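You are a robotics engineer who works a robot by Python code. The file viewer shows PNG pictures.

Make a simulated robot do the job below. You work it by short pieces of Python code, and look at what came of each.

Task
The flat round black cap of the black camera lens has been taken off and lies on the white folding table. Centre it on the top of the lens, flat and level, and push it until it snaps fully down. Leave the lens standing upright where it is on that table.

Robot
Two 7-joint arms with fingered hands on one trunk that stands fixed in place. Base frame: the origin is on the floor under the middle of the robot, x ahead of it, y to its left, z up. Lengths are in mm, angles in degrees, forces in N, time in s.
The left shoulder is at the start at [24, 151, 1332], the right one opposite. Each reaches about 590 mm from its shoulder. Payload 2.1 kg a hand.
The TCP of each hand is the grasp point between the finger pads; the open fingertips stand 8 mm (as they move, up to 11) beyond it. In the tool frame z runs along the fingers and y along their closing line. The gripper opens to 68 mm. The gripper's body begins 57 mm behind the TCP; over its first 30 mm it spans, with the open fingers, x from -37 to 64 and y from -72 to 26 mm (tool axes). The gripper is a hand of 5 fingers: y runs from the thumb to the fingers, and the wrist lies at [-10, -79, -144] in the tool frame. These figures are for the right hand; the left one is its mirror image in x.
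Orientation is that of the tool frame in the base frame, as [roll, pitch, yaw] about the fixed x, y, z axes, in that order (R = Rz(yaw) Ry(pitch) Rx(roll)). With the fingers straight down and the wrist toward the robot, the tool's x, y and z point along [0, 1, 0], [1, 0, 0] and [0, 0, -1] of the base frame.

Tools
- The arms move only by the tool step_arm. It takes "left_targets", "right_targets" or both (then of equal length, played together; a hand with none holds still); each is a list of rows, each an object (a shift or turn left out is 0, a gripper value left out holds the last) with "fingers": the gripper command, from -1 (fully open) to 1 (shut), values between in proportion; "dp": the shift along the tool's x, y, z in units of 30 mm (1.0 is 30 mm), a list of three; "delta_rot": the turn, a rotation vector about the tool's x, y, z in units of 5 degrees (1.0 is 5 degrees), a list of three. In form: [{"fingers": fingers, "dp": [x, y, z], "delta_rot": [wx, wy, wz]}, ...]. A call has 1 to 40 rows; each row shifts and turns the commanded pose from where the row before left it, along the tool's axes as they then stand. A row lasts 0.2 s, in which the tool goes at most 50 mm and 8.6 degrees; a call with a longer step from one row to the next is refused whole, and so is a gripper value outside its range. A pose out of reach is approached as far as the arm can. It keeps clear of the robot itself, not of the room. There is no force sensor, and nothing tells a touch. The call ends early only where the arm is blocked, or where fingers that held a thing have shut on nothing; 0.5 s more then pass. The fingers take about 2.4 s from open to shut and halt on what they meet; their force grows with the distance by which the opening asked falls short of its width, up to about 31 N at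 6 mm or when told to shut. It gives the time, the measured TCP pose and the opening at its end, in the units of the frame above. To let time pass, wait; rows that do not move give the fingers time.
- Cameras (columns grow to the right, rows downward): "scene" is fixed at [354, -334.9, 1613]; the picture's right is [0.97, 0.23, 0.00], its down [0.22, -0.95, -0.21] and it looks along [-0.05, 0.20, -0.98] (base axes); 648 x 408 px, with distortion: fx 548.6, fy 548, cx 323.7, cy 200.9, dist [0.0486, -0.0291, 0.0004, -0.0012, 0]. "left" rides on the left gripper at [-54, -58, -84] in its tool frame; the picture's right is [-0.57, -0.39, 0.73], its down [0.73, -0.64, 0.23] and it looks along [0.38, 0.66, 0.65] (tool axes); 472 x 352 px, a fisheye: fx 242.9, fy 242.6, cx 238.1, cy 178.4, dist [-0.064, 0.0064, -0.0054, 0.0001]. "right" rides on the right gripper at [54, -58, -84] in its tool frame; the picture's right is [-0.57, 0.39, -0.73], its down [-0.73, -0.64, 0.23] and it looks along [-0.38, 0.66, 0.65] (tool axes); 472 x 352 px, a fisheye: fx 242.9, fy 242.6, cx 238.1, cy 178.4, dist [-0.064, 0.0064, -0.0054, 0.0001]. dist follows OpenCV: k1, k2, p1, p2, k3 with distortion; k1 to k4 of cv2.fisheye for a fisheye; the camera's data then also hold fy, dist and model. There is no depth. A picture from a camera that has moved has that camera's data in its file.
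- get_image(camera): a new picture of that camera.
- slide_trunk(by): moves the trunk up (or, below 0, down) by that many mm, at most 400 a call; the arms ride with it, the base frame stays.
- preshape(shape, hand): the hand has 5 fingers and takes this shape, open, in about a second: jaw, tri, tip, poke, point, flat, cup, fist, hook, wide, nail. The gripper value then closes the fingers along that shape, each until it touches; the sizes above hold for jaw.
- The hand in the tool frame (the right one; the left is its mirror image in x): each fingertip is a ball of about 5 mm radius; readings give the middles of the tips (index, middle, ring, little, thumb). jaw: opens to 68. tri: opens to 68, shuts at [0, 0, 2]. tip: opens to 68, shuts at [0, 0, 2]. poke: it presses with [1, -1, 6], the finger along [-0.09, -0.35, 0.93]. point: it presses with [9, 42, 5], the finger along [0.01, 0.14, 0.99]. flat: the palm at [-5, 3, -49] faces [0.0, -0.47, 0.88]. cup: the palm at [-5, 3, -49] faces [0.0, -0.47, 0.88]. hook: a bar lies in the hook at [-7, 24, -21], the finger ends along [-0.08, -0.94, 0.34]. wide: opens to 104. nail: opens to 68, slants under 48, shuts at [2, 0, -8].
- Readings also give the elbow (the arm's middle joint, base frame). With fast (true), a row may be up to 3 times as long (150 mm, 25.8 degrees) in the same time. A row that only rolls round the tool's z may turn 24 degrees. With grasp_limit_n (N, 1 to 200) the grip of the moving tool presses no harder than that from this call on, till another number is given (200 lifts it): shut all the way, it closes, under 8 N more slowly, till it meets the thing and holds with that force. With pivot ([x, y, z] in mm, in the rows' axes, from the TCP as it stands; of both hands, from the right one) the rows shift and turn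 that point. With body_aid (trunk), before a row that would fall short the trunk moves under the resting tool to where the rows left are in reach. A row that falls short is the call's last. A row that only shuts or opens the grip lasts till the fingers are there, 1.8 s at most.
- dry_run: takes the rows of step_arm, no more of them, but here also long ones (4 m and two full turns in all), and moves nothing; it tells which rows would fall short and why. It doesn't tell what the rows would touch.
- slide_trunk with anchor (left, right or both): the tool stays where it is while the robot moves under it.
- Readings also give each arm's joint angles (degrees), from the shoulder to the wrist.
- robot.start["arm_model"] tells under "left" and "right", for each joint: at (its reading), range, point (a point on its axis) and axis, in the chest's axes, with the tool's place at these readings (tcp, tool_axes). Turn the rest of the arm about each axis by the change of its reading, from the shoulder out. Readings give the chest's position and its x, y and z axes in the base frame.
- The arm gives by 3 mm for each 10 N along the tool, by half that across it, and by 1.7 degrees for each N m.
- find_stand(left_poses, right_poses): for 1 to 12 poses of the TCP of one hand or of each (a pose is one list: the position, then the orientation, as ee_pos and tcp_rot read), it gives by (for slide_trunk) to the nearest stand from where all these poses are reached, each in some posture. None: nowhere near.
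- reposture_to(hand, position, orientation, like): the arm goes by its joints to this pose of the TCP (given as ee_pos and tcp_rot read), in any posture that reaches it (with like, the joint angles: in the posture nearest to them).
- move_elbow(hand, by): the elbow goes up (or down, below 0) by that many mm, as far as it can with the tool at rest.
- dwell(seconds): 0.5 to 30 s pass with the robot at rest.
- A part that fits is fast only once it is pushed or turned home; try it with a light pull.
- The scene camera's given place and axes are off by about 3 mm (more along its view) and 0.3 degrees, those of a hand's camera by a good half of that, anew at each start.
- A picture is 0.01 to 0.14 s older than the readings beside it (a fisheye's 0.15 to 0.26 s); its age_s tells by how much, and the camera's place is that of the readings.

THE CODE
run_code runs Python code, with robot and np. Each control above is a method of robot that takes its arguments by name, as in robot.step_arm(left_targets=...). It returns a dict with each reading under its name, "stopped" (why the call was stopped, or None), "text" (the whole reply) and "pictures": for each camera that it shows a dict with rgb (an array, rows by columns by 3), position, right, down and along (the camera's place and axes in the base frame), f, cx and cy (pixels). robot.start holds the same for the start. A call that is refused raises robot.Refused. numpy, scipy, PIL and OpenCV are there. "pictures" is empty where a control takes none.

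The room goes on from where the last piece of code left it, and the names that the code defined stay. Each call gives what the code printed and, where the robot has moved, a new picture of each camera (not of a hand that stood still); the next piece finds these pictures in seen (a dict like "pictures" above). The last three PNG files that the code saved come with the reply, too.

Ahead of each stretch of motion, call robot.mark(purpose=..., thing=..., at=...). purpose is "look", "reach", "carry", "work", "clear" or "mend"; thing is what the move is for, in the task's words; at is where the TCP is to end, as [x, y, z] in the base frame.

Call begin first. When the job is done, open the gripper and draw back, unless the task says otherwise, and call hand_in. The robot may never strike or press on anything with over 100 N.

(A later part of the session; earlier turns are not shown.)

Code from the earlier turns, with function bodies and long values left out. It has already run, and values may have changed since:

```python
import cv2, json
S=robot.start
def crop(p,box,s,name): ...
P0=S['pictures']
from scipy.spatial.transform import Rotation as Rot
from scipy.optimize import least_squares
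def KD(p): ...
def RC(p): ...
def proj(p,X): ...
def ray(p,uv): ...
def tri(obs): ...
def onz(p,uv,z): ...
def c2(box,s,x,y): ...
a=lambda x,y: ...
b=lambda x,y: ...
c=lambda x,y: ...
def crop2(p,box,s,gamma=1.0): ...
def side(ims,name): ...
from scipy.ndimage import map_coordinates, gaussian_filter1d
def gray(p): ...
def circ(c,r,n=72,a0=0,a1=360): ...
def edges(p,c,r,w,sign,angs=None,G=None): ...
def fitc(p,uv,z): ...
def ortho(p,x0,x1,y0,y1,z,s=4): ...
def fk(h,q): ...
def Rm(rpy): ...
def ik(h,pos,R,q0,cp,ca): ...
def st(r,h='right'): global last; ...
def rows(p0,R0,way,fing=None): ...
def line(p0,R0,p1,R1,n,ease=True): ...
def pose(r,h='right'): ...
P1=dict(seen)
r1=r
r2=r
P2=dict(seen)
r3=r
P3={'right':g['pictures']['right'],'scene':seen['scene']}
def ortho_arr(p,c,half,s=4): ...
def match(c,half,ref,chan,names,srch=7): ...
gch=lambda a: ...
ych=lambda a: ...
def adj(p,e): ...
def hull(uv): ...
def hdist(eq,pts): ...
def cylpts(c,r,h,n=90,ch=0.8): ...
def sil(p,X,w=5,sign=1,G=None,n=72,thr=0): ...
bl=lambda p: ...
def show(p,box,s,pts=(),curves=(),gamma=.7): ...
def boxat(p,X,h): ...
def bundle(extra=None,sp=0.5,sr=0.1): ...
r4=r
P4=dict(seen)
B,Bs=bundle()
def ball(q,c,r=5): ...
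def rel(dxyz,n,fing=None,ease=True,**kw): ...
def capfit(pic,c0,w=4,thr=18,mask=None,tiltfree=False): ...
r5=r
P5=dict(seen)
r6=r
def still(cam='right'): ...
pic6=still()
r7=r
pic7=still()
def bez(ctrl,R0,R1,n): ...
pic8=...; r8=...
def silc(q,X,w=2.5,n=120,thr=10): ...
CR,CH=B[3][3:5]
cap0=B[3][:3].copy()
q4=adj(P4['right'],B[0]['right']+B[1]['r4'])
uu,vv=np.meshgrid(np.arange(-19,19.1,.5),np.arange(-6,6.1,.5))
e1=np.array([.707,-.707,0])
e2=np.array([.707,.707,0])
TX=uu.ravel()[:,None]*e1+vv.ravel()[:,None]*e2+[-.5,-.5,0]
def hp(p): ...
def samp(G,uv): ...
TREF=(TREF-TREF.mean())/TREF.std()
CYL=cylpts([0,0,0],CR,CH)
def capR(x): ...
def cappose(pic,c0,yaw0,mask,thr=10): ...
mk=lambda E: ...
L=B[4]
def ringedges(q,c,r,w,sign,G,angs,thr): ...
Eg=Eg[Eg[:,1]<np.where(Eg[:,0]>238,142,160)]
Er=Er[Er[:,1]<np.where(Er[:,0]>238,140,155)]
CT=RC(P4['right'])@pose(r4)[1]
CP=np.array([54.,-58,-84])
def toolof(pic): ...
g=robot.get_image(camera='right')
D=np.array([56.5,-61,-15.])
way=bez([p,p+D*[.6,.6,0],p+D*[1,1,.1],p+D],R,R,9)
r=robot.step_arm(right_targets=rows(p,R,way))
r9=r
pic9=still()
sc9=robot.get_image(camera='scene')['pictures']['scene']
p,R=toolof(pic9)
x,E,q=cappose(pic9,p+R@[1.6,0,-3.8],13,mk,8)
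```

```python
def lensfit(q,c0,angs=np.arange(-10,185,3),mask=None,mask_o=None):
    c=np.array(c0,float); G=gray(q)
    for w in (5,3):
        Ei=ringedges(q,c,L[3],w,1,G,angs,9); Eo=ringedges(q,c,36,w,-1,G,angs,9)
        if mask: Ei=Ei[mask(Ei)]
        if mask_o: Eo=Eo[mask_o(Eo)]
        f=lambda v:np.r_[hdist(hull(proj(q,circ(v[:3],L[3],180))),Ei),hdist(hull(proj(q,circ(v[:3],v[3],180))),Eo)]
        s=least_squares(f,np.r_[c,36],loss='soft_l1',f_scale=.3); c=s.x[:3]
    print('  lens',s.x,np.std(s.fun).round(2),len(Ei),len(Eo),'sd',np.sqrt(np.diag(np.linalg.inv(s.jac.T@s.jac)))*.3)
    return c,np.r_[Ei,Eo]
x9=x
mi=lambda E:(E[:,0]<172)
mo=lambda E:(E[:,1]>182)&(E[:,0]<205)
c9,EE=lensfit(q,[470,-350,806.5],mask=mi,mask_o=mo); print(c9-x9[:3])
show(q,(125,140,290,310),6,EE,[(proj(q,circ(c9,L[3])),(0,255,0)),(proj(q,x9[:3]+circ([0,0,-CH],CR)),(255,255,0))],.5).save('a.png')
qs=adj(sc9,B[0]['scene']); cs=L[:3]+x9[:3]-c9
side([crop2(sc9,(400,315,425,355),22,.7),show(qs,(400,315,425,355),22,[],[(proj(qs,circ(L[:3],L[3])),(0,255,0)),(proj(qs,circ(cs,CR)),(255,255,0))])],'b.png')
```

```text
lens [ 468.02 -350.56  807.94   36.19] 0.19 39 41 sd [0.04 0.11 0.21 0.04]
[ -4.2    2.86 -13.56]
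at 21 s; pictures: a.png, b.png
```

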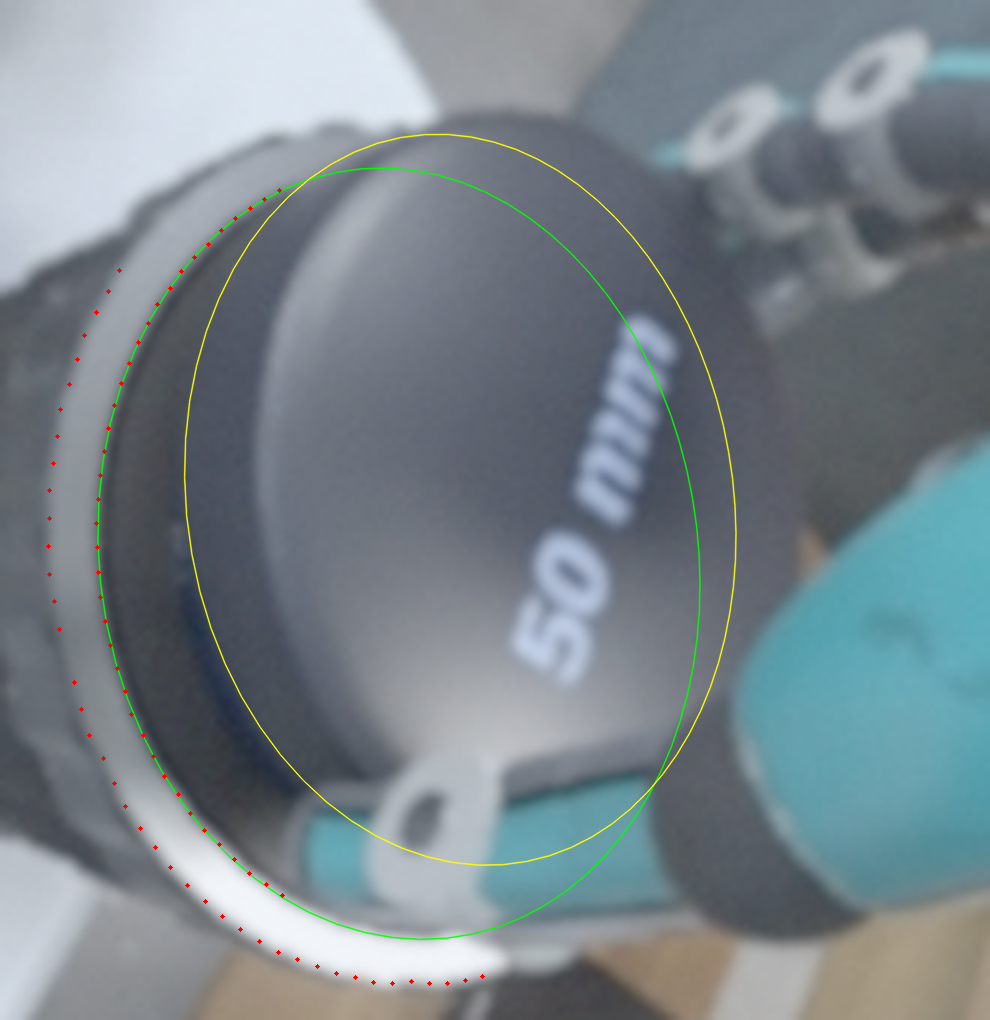

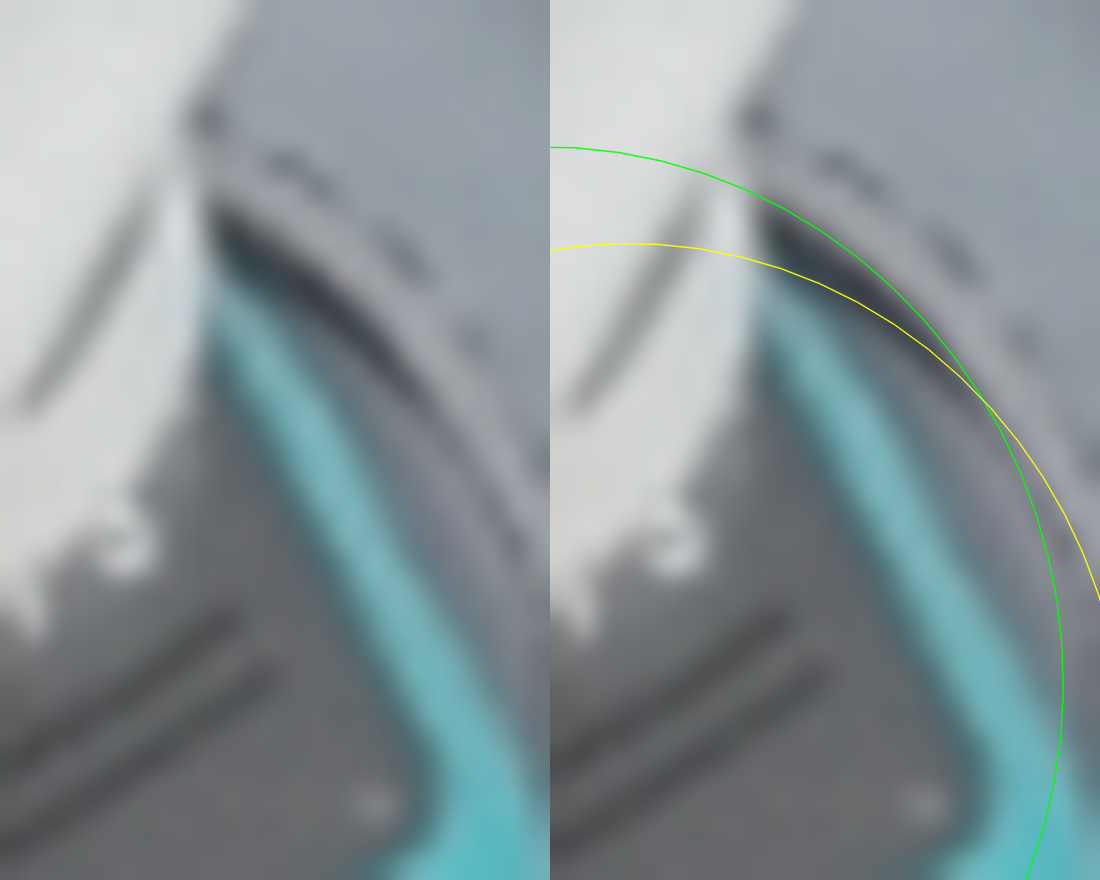

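```python
def check(name='a.png',tool=(1.55,0,-3.75),c0=None):
    pic=still(); sc=robot.get_image(camera='scene')['pictures']['scene']
    p,R=toolof(pic); x,E,q=cappose(pic,p+R@np.array(tool) if c0 is None else np.array(c0),13,lambda E:mk(E)&(E[:,0]>203),8)
    print('  cap',x,'tool',R.T@(x[:3]-p))
    c,EE=lensfit(q,[x[0],x[1],x[2]-10],mask=lambda E:(E[:,0]<171),mask_o=lambda E:(E[:,1]>182)&(E[:,0]<172))
    print('  lens - cap',c-x[:3])
    qs=adj(sc,B[0]['scene']); cs=L[:3]+x[:3]-c
    side([show(q,(130,140,280,305),5,np.r_[EE,E],[(proj(q,x[:3]+circ([0,0,-CH],CR)),(255,255,0))],.5),crop2(sc,(400,315,430,355),14,.7),show(qs,(400,315,430,355),14,[],[(proj(qs,circ(L[:3],L[3])),(0,255,0)),(proj(qs,circ(cs,CR)),(255,255,0))])],name)
    return pic,sc,x,c
r=rel([-4.1,3.1,-2.3],3); st(r); r10=r
pic10,sc10,x10,c10=check()
```

```text
t 22.0 stopped None
  right ee_pos [467.2, -350.6, 814.7]
  right tcp_rot [178.5, 2.8, 45.1]
  right finger_gap 56.9
  right fingertips [[4.4, 32.0, 3.1], [-5.6, 30.8, 2.4], [-15.8, -3.3, -43.2], [-24.0, -2.9, -46.4], [-0.5, -33.3, 2.0]]
  right joint angles [55.3, 26.1, -1.0, 64.0, -2.9, -81.3, 29.9]
  right elbow [212.3, -244.1, 900.1]
  chest [34.5, -1.1, 1016.6]
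  fit text 0.13 edge 0.5 8
  cap [ 466.8  -348.61  819.71    1.44   -0.92   13.48] tool [ 1.28  0.03 -3.38]
  lens [ 466.97 -349.02  809.48   36.12] 0.14 23 11 sd [0.28 0.9  1.56 0.08]
  lens - cap [  0.17  -0.42 -10.23]
at 22 s; pictures: scene, right, a.png
```

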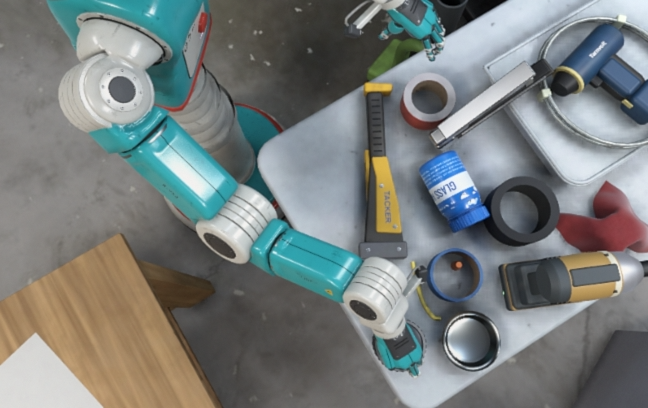

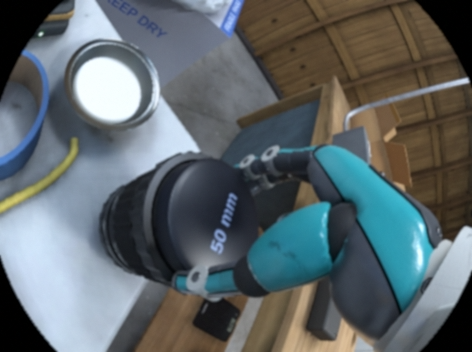

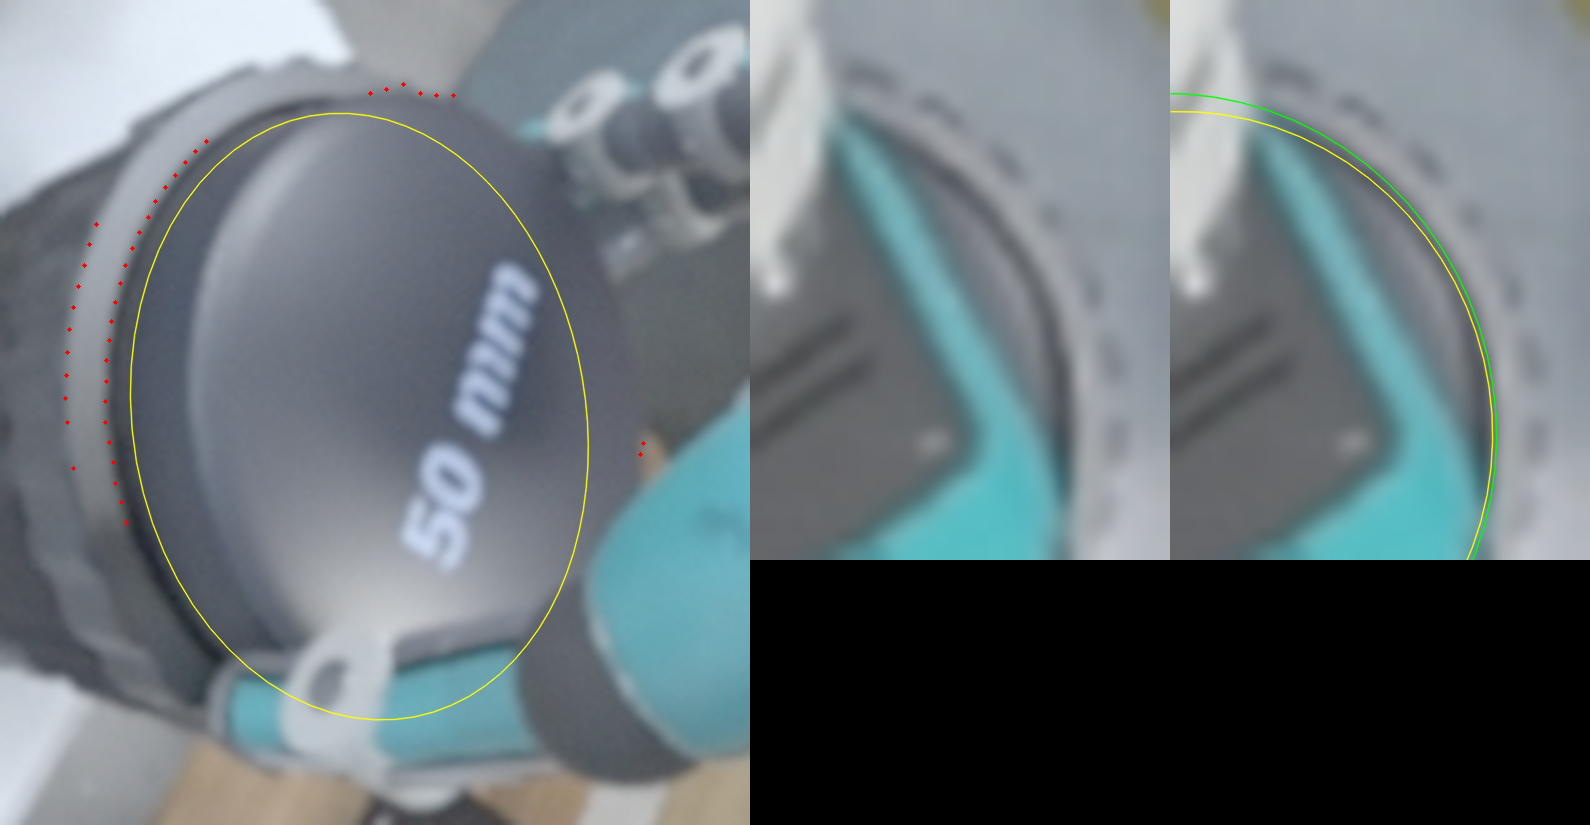

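```python
r=rel([0.2,-0.4,-4.0],4); st(r); r11=r
pic11,sc11,x11,c11=check()
```

```text
t 23.3 stopped None
  right ee_pos [468.2, -350.3, 812.9]
  right tcp_rot [178.5, 2.8, 45.1]
  right finger_gap 56.9
  right fingertips [[6.3, 32.7, 3.2], [-5.6, 30.8, 2.4], [-15.8, -3.3, -43.2], [-24.0, -2.9, -46.4], [-1.5, -32.7, 2.6]]
  right joint angles [55.4, 26.0, -1.0, 63.0, -2.9, -80.4, 29.9]
  right elbow [212.3, -244.1, 900.1]
  chest [34.1, -0.8, 1016.7]
  fit text 0.13 edge 0.55 10
  cap [ 466.68 -348.86  817.86    1.45    1.91   12.72] tool [ 2.36 -1.13 -5.27]
  lens [ 467.98 -351.12  807.73   36.08] 0.18 22 14 sd [0.23 0.84 1.45 0.08]
  lens - cap [  1.3   -2.26 -10.13]
at 23 s; pictures: scene, a.png
```

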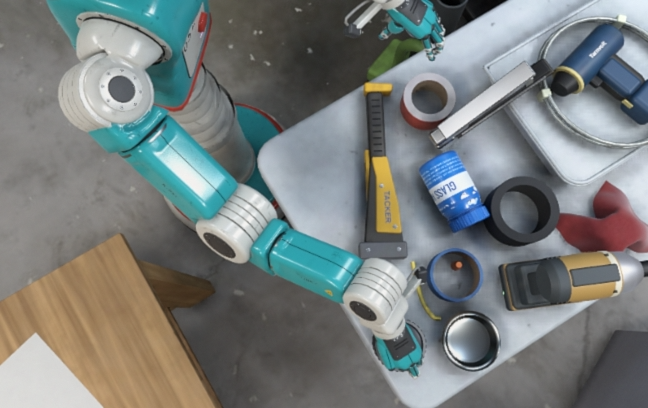

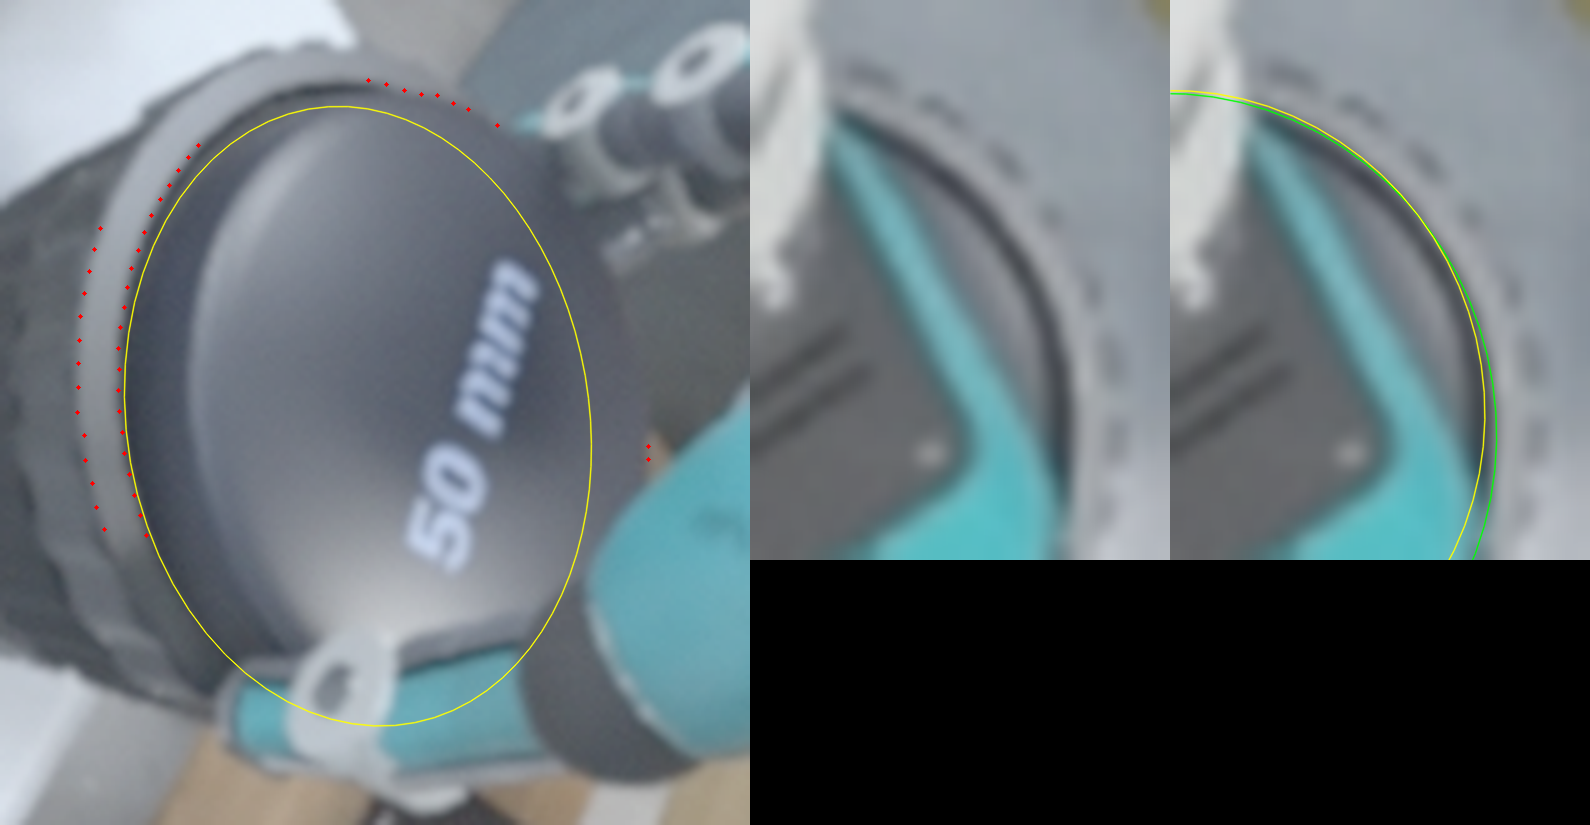

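```python
def captext(pic,tool=(1.5,0,-3.7),yaw=13):
    q=adj(pic,B[0]['right']); G=hp(q); p,R=toolof(pic); c0=p+R@np.array(tool); M=RC(q)
    d=c0-q['position']; d/=np.linalg.norm(d); u=np.cross(d,[0,0,1]);u/=np.linalg.norm(u);v=np.cross(d,u)
    def ft(z):
        w=samp(G,proj(q,c0+z[0]*u+z[1]*v+TX@capR([0,0,0,0,0,yaw+z[2]]).T)); return (w-w.mean())/w.std()-TREF
    s=least_squares(ft,np.zeros(3)); return c0+s.x[0]*u+s.x[1]*v,q
for pic in (pic10,pic11):
    x,q=captext(pic); p,R=toolof(pic)
    c,EE=lensfit(q,x-[0,0,10],angs=np.arange(-40,140,2),mask=lambda E:(E[:,0]<(192 if pic is pic10 else 205))&(E[:,1]<262),mask_o=lambda E:(E[:,1]>182)&(E[:,0]<172))
    print(R.T@(x-p),c-x,c-p)
show(q,(130,140,280,305),7,EE,[(proj(q,x+circ([0,0,-CH],CR)),(255,255,0))],.5).save('a.png')
side([crop2(k,(140,145,210,290),7,.45) for k in (pic10,pic11)],'b.png')
for rr in (r9,r10,r11): print(fk('right',rr['right_joint angles'])[0]@np.array(r11['chest axes'])+r11['chest position'])
```

```text
lens [ 466.91 -349.04  809.43   36.14] 0.23 47 19 sd [0.15 0.35 0.59 0.05]
[ 1.44 -0.18 -3.61] [  0.15  -0.71 -10.5 ] [ 1.08  0.62 -6.96]
  lens [ 468.08 -351.45  807.13   36.08] 0.18 56 22 sd [0.12 0.25 0.4  0.05]
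[ 1.33 -0.12 -3.72] [ 1.44 -1.07 -9.26] [ 2.34  0.14 -5.6 ]
[ 469.51 -352.85  818.46]
[ 464.13 -348.1   816.65]
[ 465.1  -348.61  813.77]
at 23 s; pictures: a.png, b.png
```

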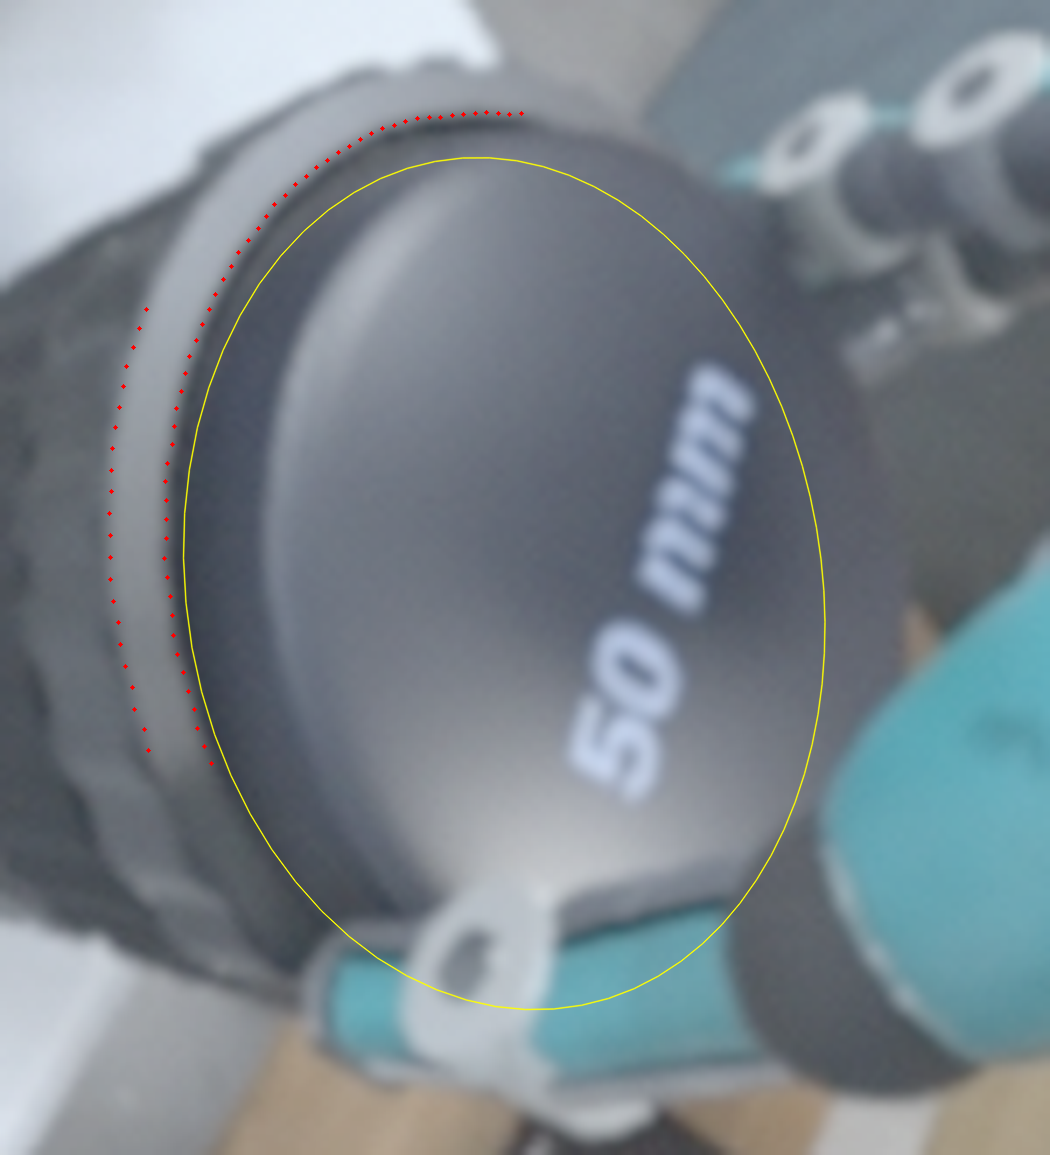

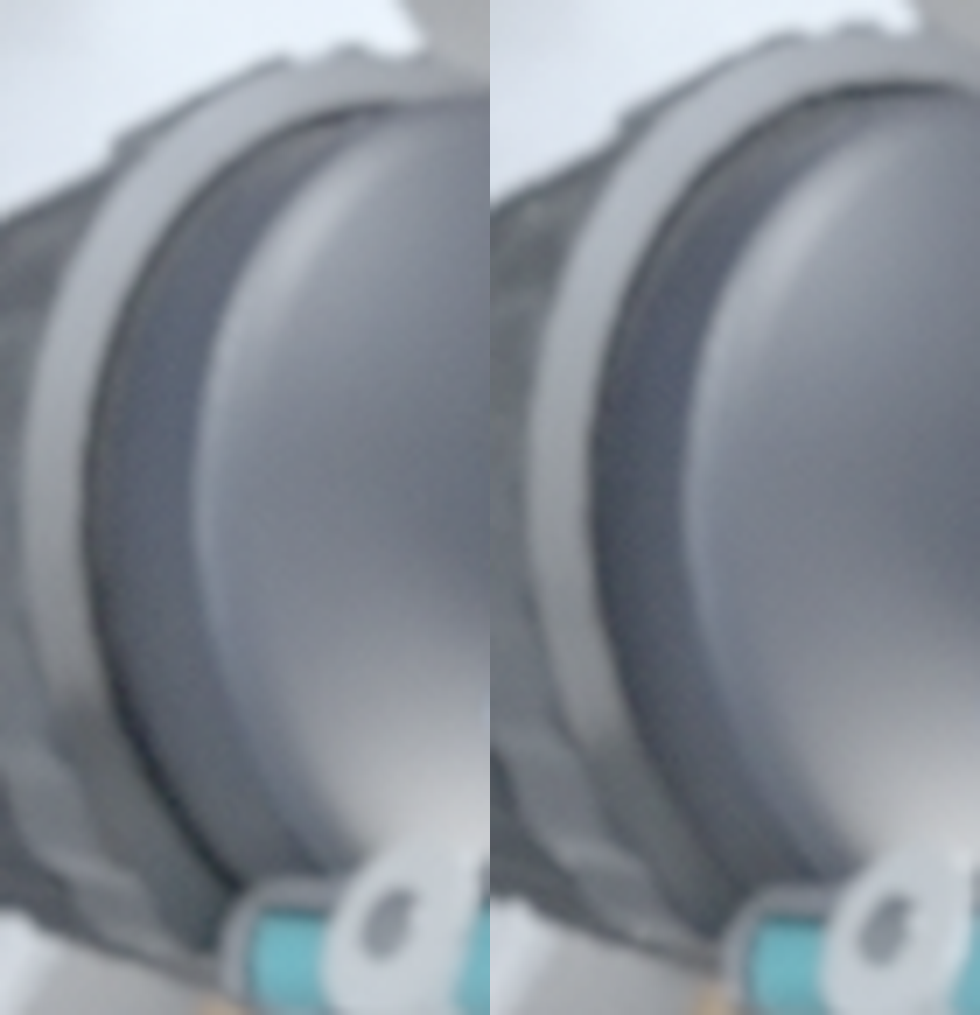

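```python
ZT=722.
def ego(pa,pb,show_=False):
    qa=adj(pa,B[0]['right'])
    def prep(p):
        I=np.log(p['rgb'].astype(np.float32)+20); return cv2.GaussianBlur(I,(0,0),1.2)-cv2.GaussianBlur(I,(0,0),6)
    Ia,Ib=prep(pa),prep(pb)
    U,V=np.meshgrid(np.arange(10,460,1.),np.arange(8,345,1.)); uv=np.c_[U.ravel(),V.ravel()]
    uv=uv[np.hypot(uv[:,0]-238,uv[:,1]-178)<228]
    far=uv[(uv[:,0]>290)&(uv[:,1]<70)][::3]; Xf=qa['position']+ray(qa,far)*2000
    X=onz(qa,uv,ZT+3.5)
    cordl=np.array([[473,-222],[487,-262],[503,-288],[520,-298],[532,-297]]); cl=np.concatenate([np.linspace(a_,b_,30) for a_,b_ in zip(cordl[:-1],cordl[1:])])
    from scipy.spatial import cKDTree
    Xc=X[(cKDTree(cl).query(X[:,:2])[0]<9)&(uv[:,0]<150)]
    out=[]
    Xl=np.concatenate([circ(lensc,r_,120,-5,100) for r_ in np.arange(33,38.5,.5)])
    for XX in (np.r_[Xf,Xc],np.r_[Xf,Xc,Xl]):
        ua=proj(qa,XX); A=np.stack([samp(Ia[...,k],ua) for k in range(3)])
        def f(e):
            ub=proj(adj(qa,e),XX); return (np.stack([samp(Ib[...,k],ub) for k in range(3)])-A).ravel()
        s=least_squares(f,np.zeros(6),loss='soft_l1',f_scale=.03)
        print('move',adj(qa,s.x)['position']-qa['position'],'rot(world)',RC(qa).T@s.x[3:],np.std(s.fun).round(3))
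lensc=np.array([466.9,-349.0,809.4])
ego(pic10,pic11)
lensc=c9; ego(pic9,pic10)
side([crop2(k,(368,310,436,385),8,.7) for k in (P0['scene'],sc10,sc11)],'a.png')
```

```text
move [-1.74  0.47 -1.08] rot(world) [ 0.05  0.04 -0.02] 0.014
move [-1.01  0.97 -0.97] rot(world) [-0.12  0.27 -0.05] 0.02
move [-4.53  4.11 -3.43] rot(world) [-0.05 -0.03  0.03] 0.013
move [-4.3   4.65 -1.6 ] rot(world) [-0.15  0.19  0.02] 0.036
at 23 s; pictures: a.png
```

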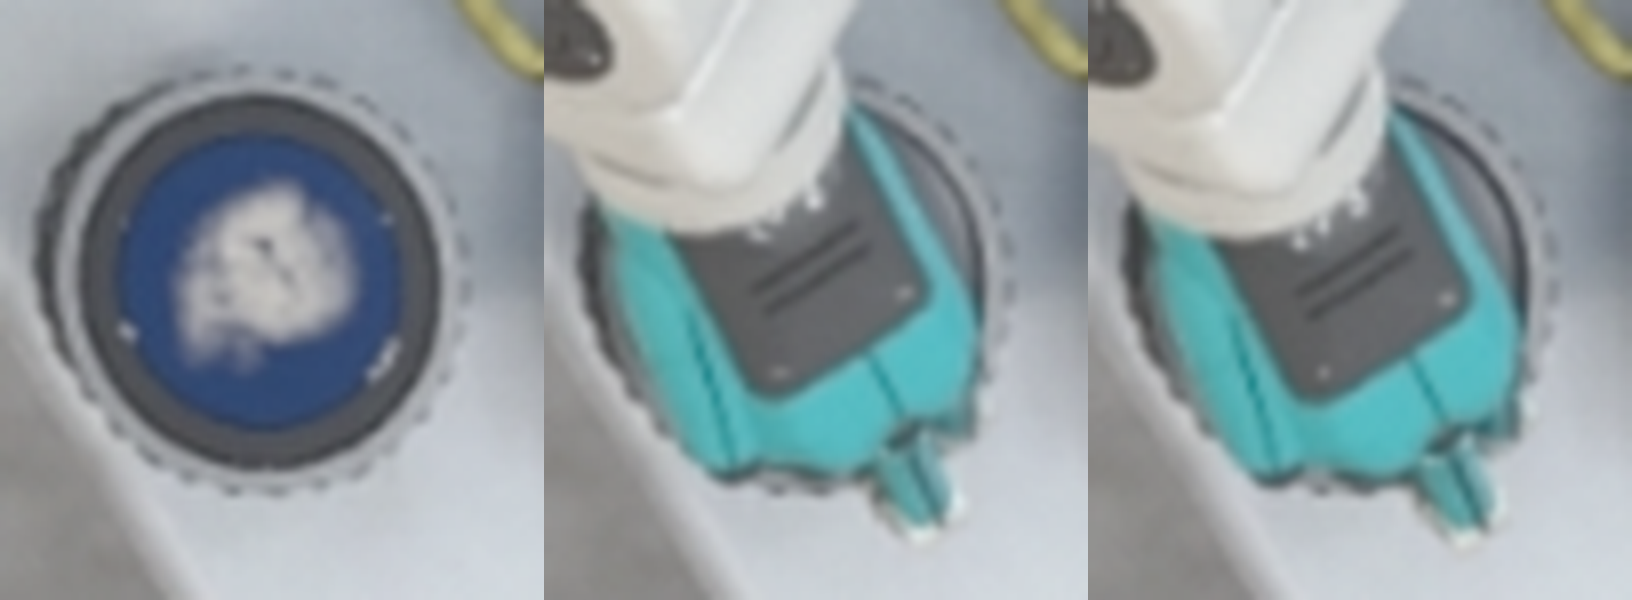

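```python
robot.mark(purpose='clear',thing='lens cap',at=[468,-350,827])
p,R=pose(last)
RR=[{'fingers':-1.0}]+rows(p,R,line(p,R,p+[0.5,0,16],R,4),-1)
r=robot.step_arm(right_targets=RR); st(r); r12=r
pic12=still(); sc12=robot.get_image(camera='scene')['pictures']['scene']
side([crop2(pic12,(115,135,285,305),6,.5),crop2(sc12,(368,310,436,385),8,.7)],'a.png')
```

```text
t 25.6 stopped None
  right ee_pos [467.2, -351.5, 827.8]
  right tcp_rot [178.5, 2.8, 45.0]
  right finger_gap 65.6
  right fingertips [[4.4, 38.0, 2.2], [-5.3, 38.7, 3.5], [-15.3, -4.9, -36.8], [-24.3, -5.8, -41.5], [-0.3, -37.6, 0.4]]
  right joint angles [56.9, 26.4, -1.0, 64.6, -2.8, -83.3, 29.1]
  right elbow [216.4, -248.9, 909.1]
  chest [34.5, -1.1, 1016.6]
at 26 s; pictures: scene, right, a.png
```

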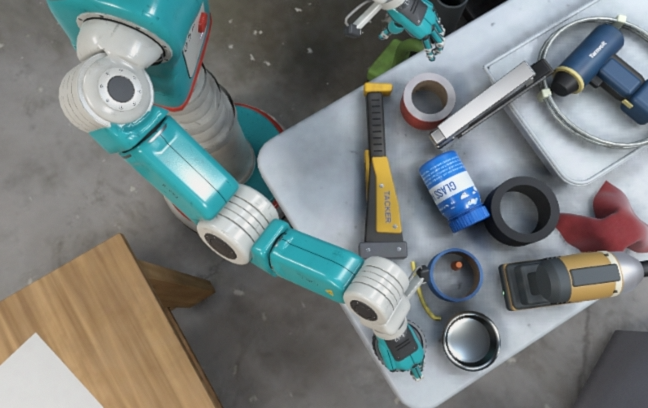

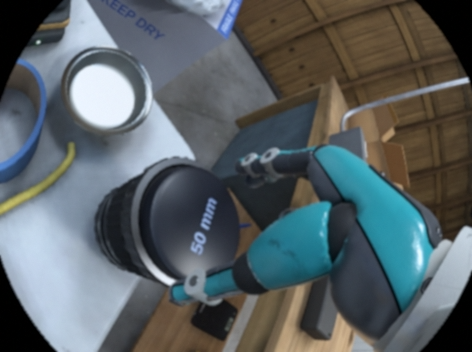

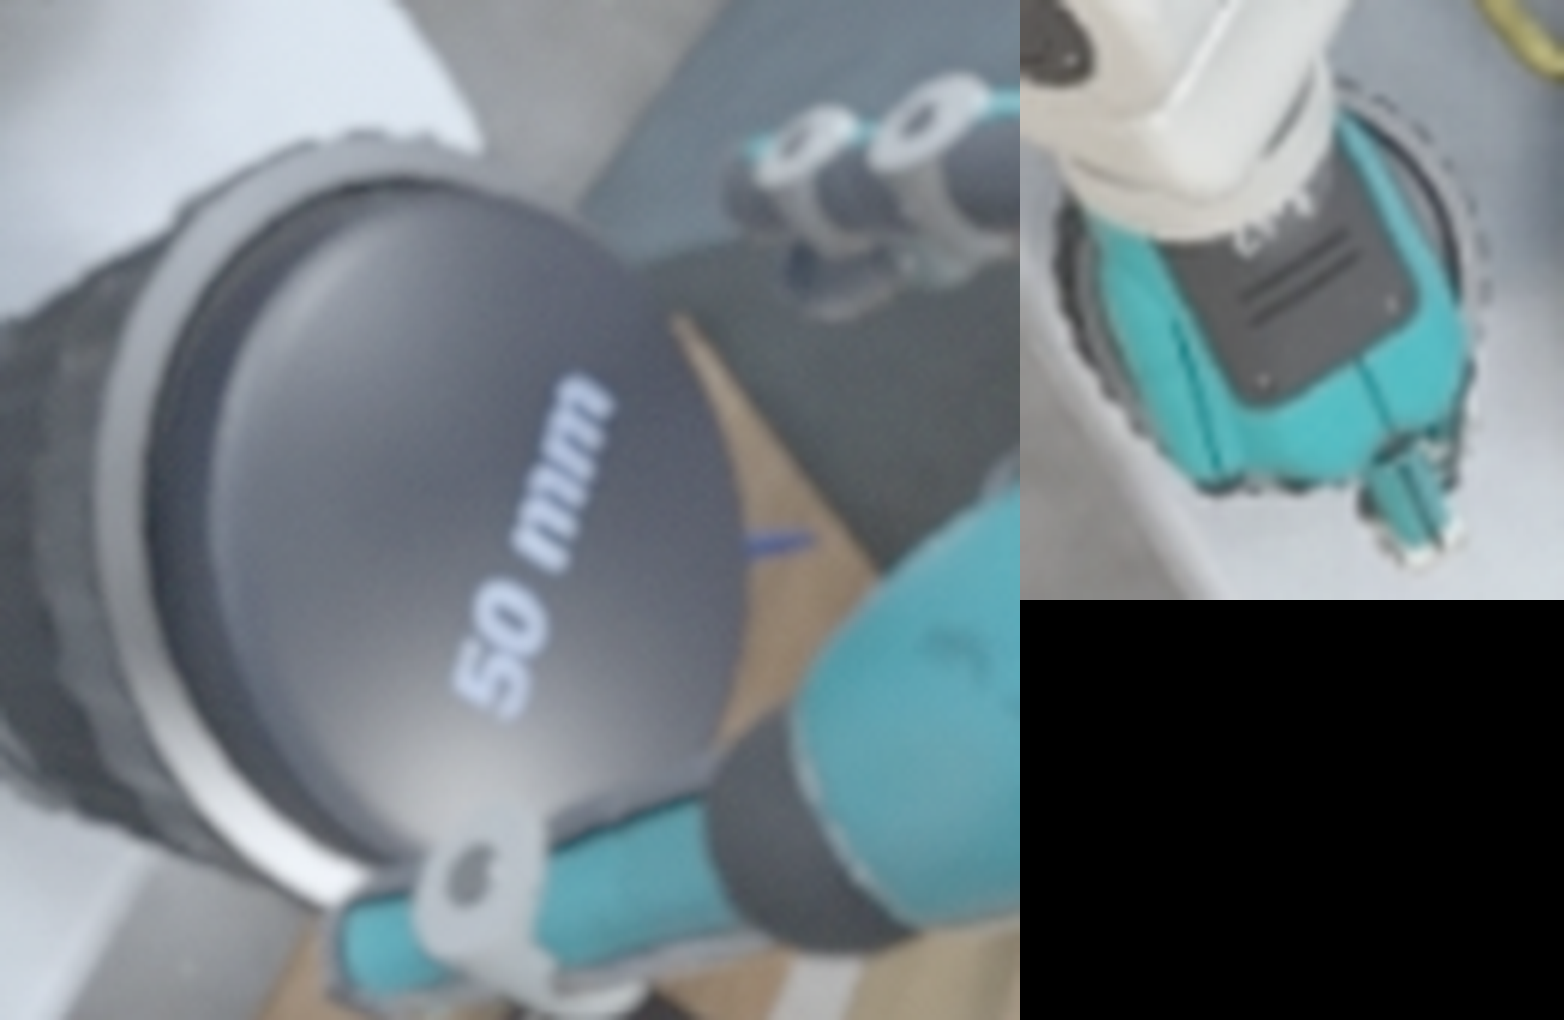

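```python
def seat(pic,dz=-10.5,name='a.png'):
    p,R=toolof(pic)
    x,E,q=cappose(pic,p+[0,1,dz],13,lambda E:(E[:,0]>200)&(E[:,1]<255),6)
    c,EE=lensfit(q,x[:3]-[0,0,9],angs=np.arange(-30,170,2),mask=lambda E:(E[:,0]<np.where(E[:,1]>230,172,183)),mask_o=lambda E:(E[:,1]>185)&(E[:,0]<168))
    print('cap',x,'lens-cap',c-x[:3],'cap-tcp',x[:3]-p)
    show(q,(120,145,260,300),7,np.r_[E,EE],[(proj(q,x[:3]+circ([0,0,0],CR)@capR(x).T),(255,255,0))],.5).save(name)
    return x,c
x12,c12=seat(pic12)
_=seat(seen['right'])
```

```text
fit text 0.11 edge 0.19 32
  lens [ 467.98 -350.37  808.4    36.23] 0.16 71 44 sd [0.04 0.09 0.2  0.04]
cap [ 466.49 -348.16  818.79    0.58    1.39   13.7 ] lens-cap [  1.49  -2.21 -10.38] cap-tcp [ 0.49  2.38 -9.49]
  fit text 0.11 edge 0.22 36
  lens [ 467.97 -350.37  808.42   36.24] 0.15 71 44 sd [0.04 0.09 0.2  0.04]
cap [ 466.48 -348.22  818.72    0.75    1.28   13.7 ] lens-cap [  1.49  -2.16 -10.3 ] cap-tcp [ 0.49  2.32 -9.55]
at 26 s; pictures: a.png
```

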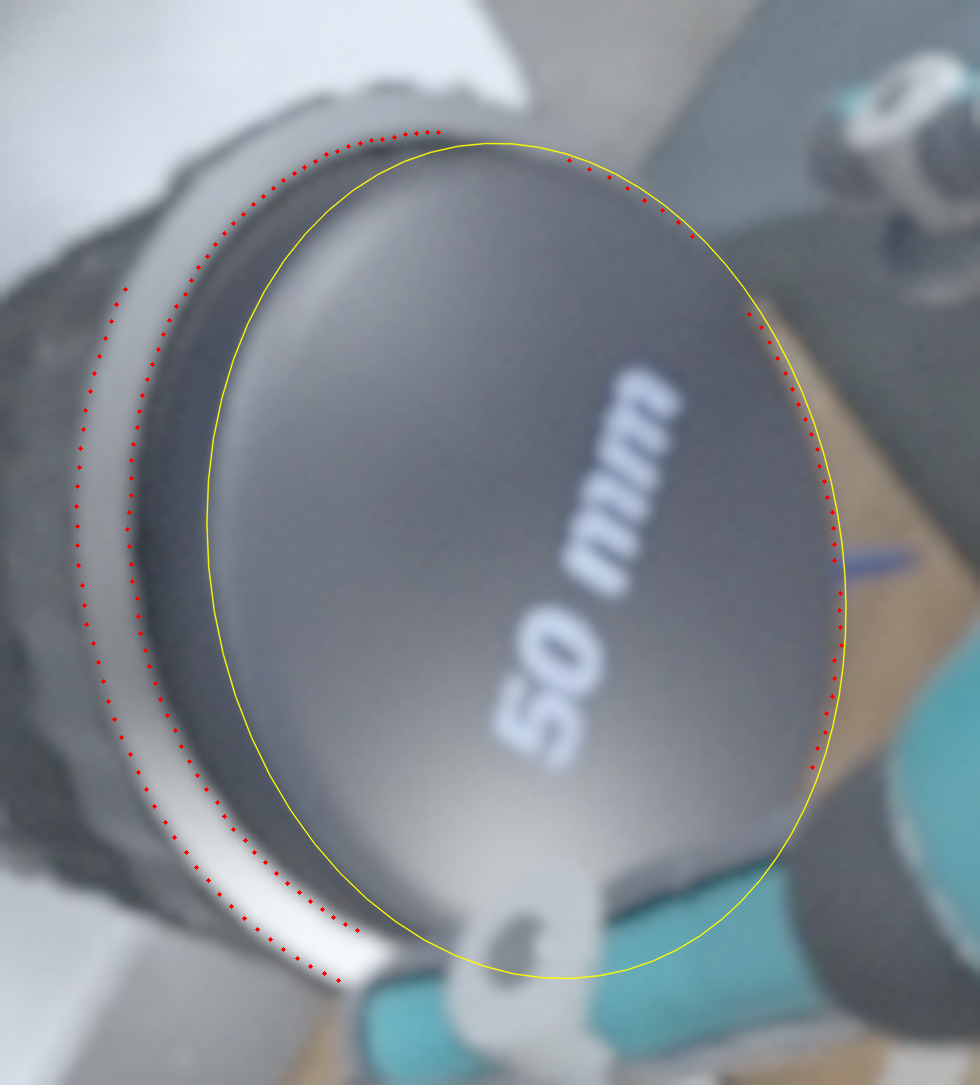

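```python
robot.mark(purpose='work',thing='lens cap',at=[468,-351,812])
p,R=pose(last)
r=robot.step_arm(right_targets=[{'fingers':1.0}],grasp_limit_n=200); st(r); r13=r
pic13=still()
if r['right_finger_gap']<8:
    RR=rows(p,R,line(p,R,p+[0.8,0.5,-16],R,8),1)+[{'fingers':1.0}]*2
    r=robot.step_arm(right_targets=RR); st(r); r14=r
pic14=still(); sc14=robot.get_image(camera='scene')['pictures']['scene']
side([crop2(pic13,(115,135,285,305),4,.5),crop2(pic14,(115,135,285,305),4,.5)],'a.png');crop2(sc14,(368,310,436,385),10,.7).save('b.png')
```

```text
t 28.5 stopped None
  right ee_pos [467.4, -351.5, 827.8]
  right tcp_rot [178.5, 2.8, 45.0]
  right finger_gap 0.1
  right fingertips [[5.9, -0.7, 2.5], [-6.1, 0.0, 2.9], [-15.7, -4.3, -37.2], [-24.0, -4.6, -41.2], [0.4, 0.7, 1.1]]
  right joint angles [56.9, 26.3, -1.0, 64.6, -2.8, -83.3, 29.1]
  right elbow [216.4, -248.9, 909.1]
  chest [34.5, -1.1, 1016.6]
t 31.4 stopped None
  right ee_pos [469.0, -348.5, 818.0]
  right tcp_rot [178.4, 2.6, 44.9]
  right finger_gap 0.1
  right fingertips [[2.5, -13.3, -5.0], [-8.2, -10.6, -5.2], [-17.6, -1.7, -43.7], [-24.9, -3.2, -47.4], [-1.0, 14.2, -7.6]]
  right joint angles [57.0, 25.7, -1.3, 61.5, -3.2, -80.3, 29.7]
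  right elbow [215.0, -241.7, 906.4]
  chest [33.9, 1.2, 1017.9]
at 32 s; pictures: scene, right, a.png, b.png
```

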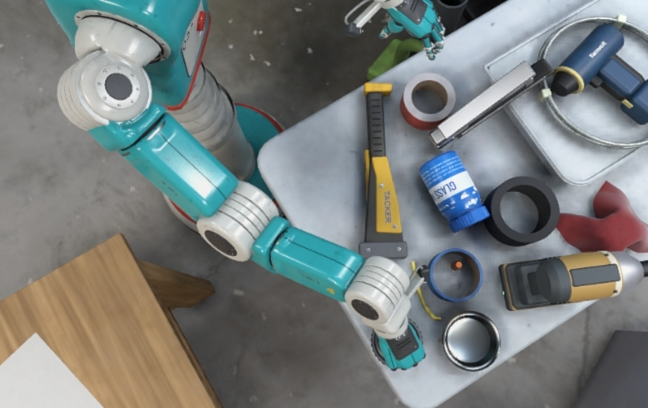

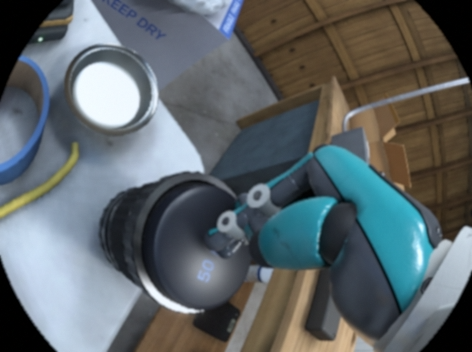

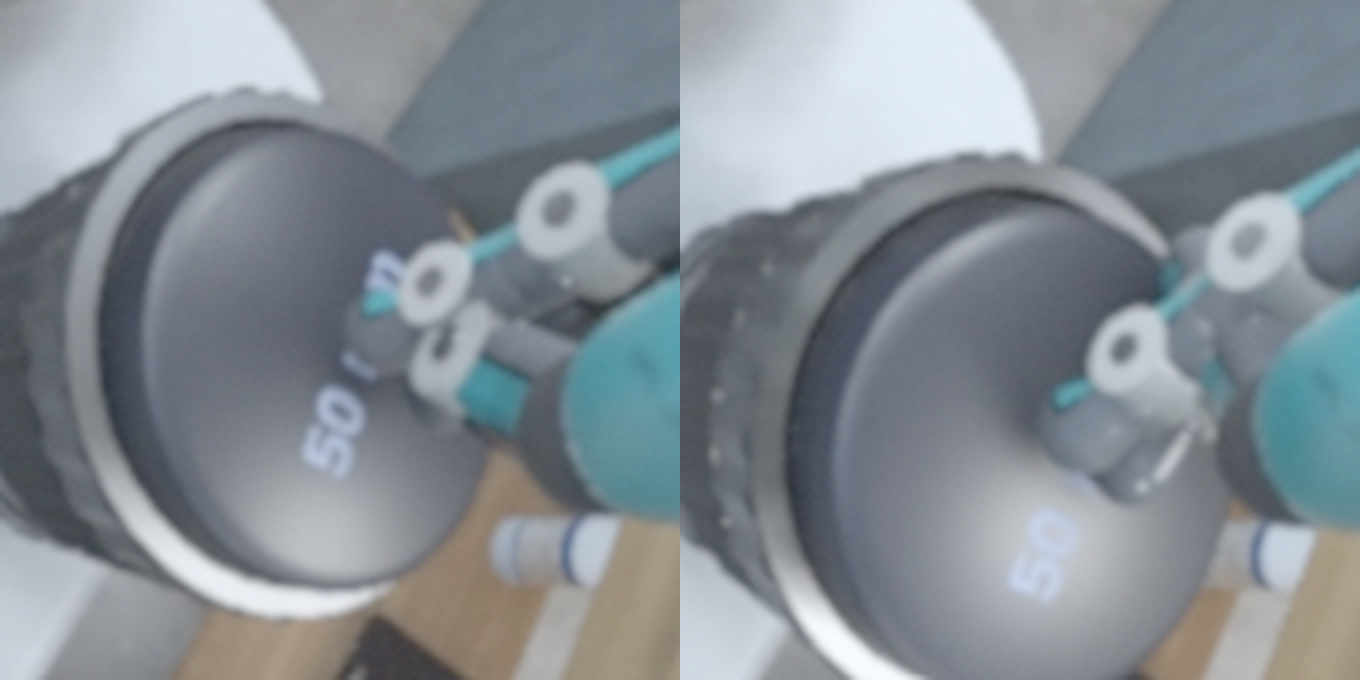

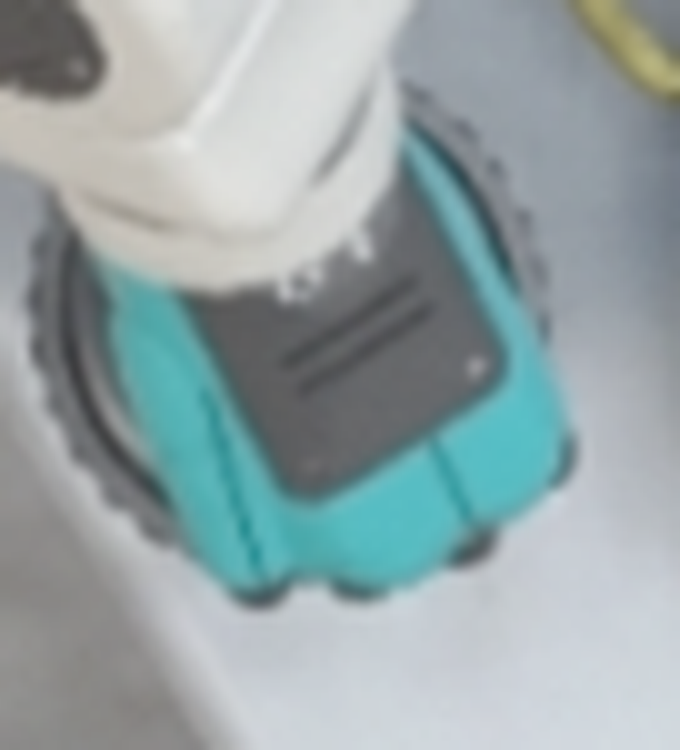

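```python
P14=dict(seen)
q=adj(pic14,B[0]['right'])
crop2(pic14,(85,150,275,345),5,.55).save('a.png')
side([crop2(k,(85,140,275,345),3,.55) for k in (pic13,pic14,P14['right'])],'b.png')
side([crop2(k,(360,305,436,385),7,.7) for k in (sc12,sc14,P14['scene'])],'c.png')
```

```text
at 32 s; pictures: a.png, b.png, c.png
```

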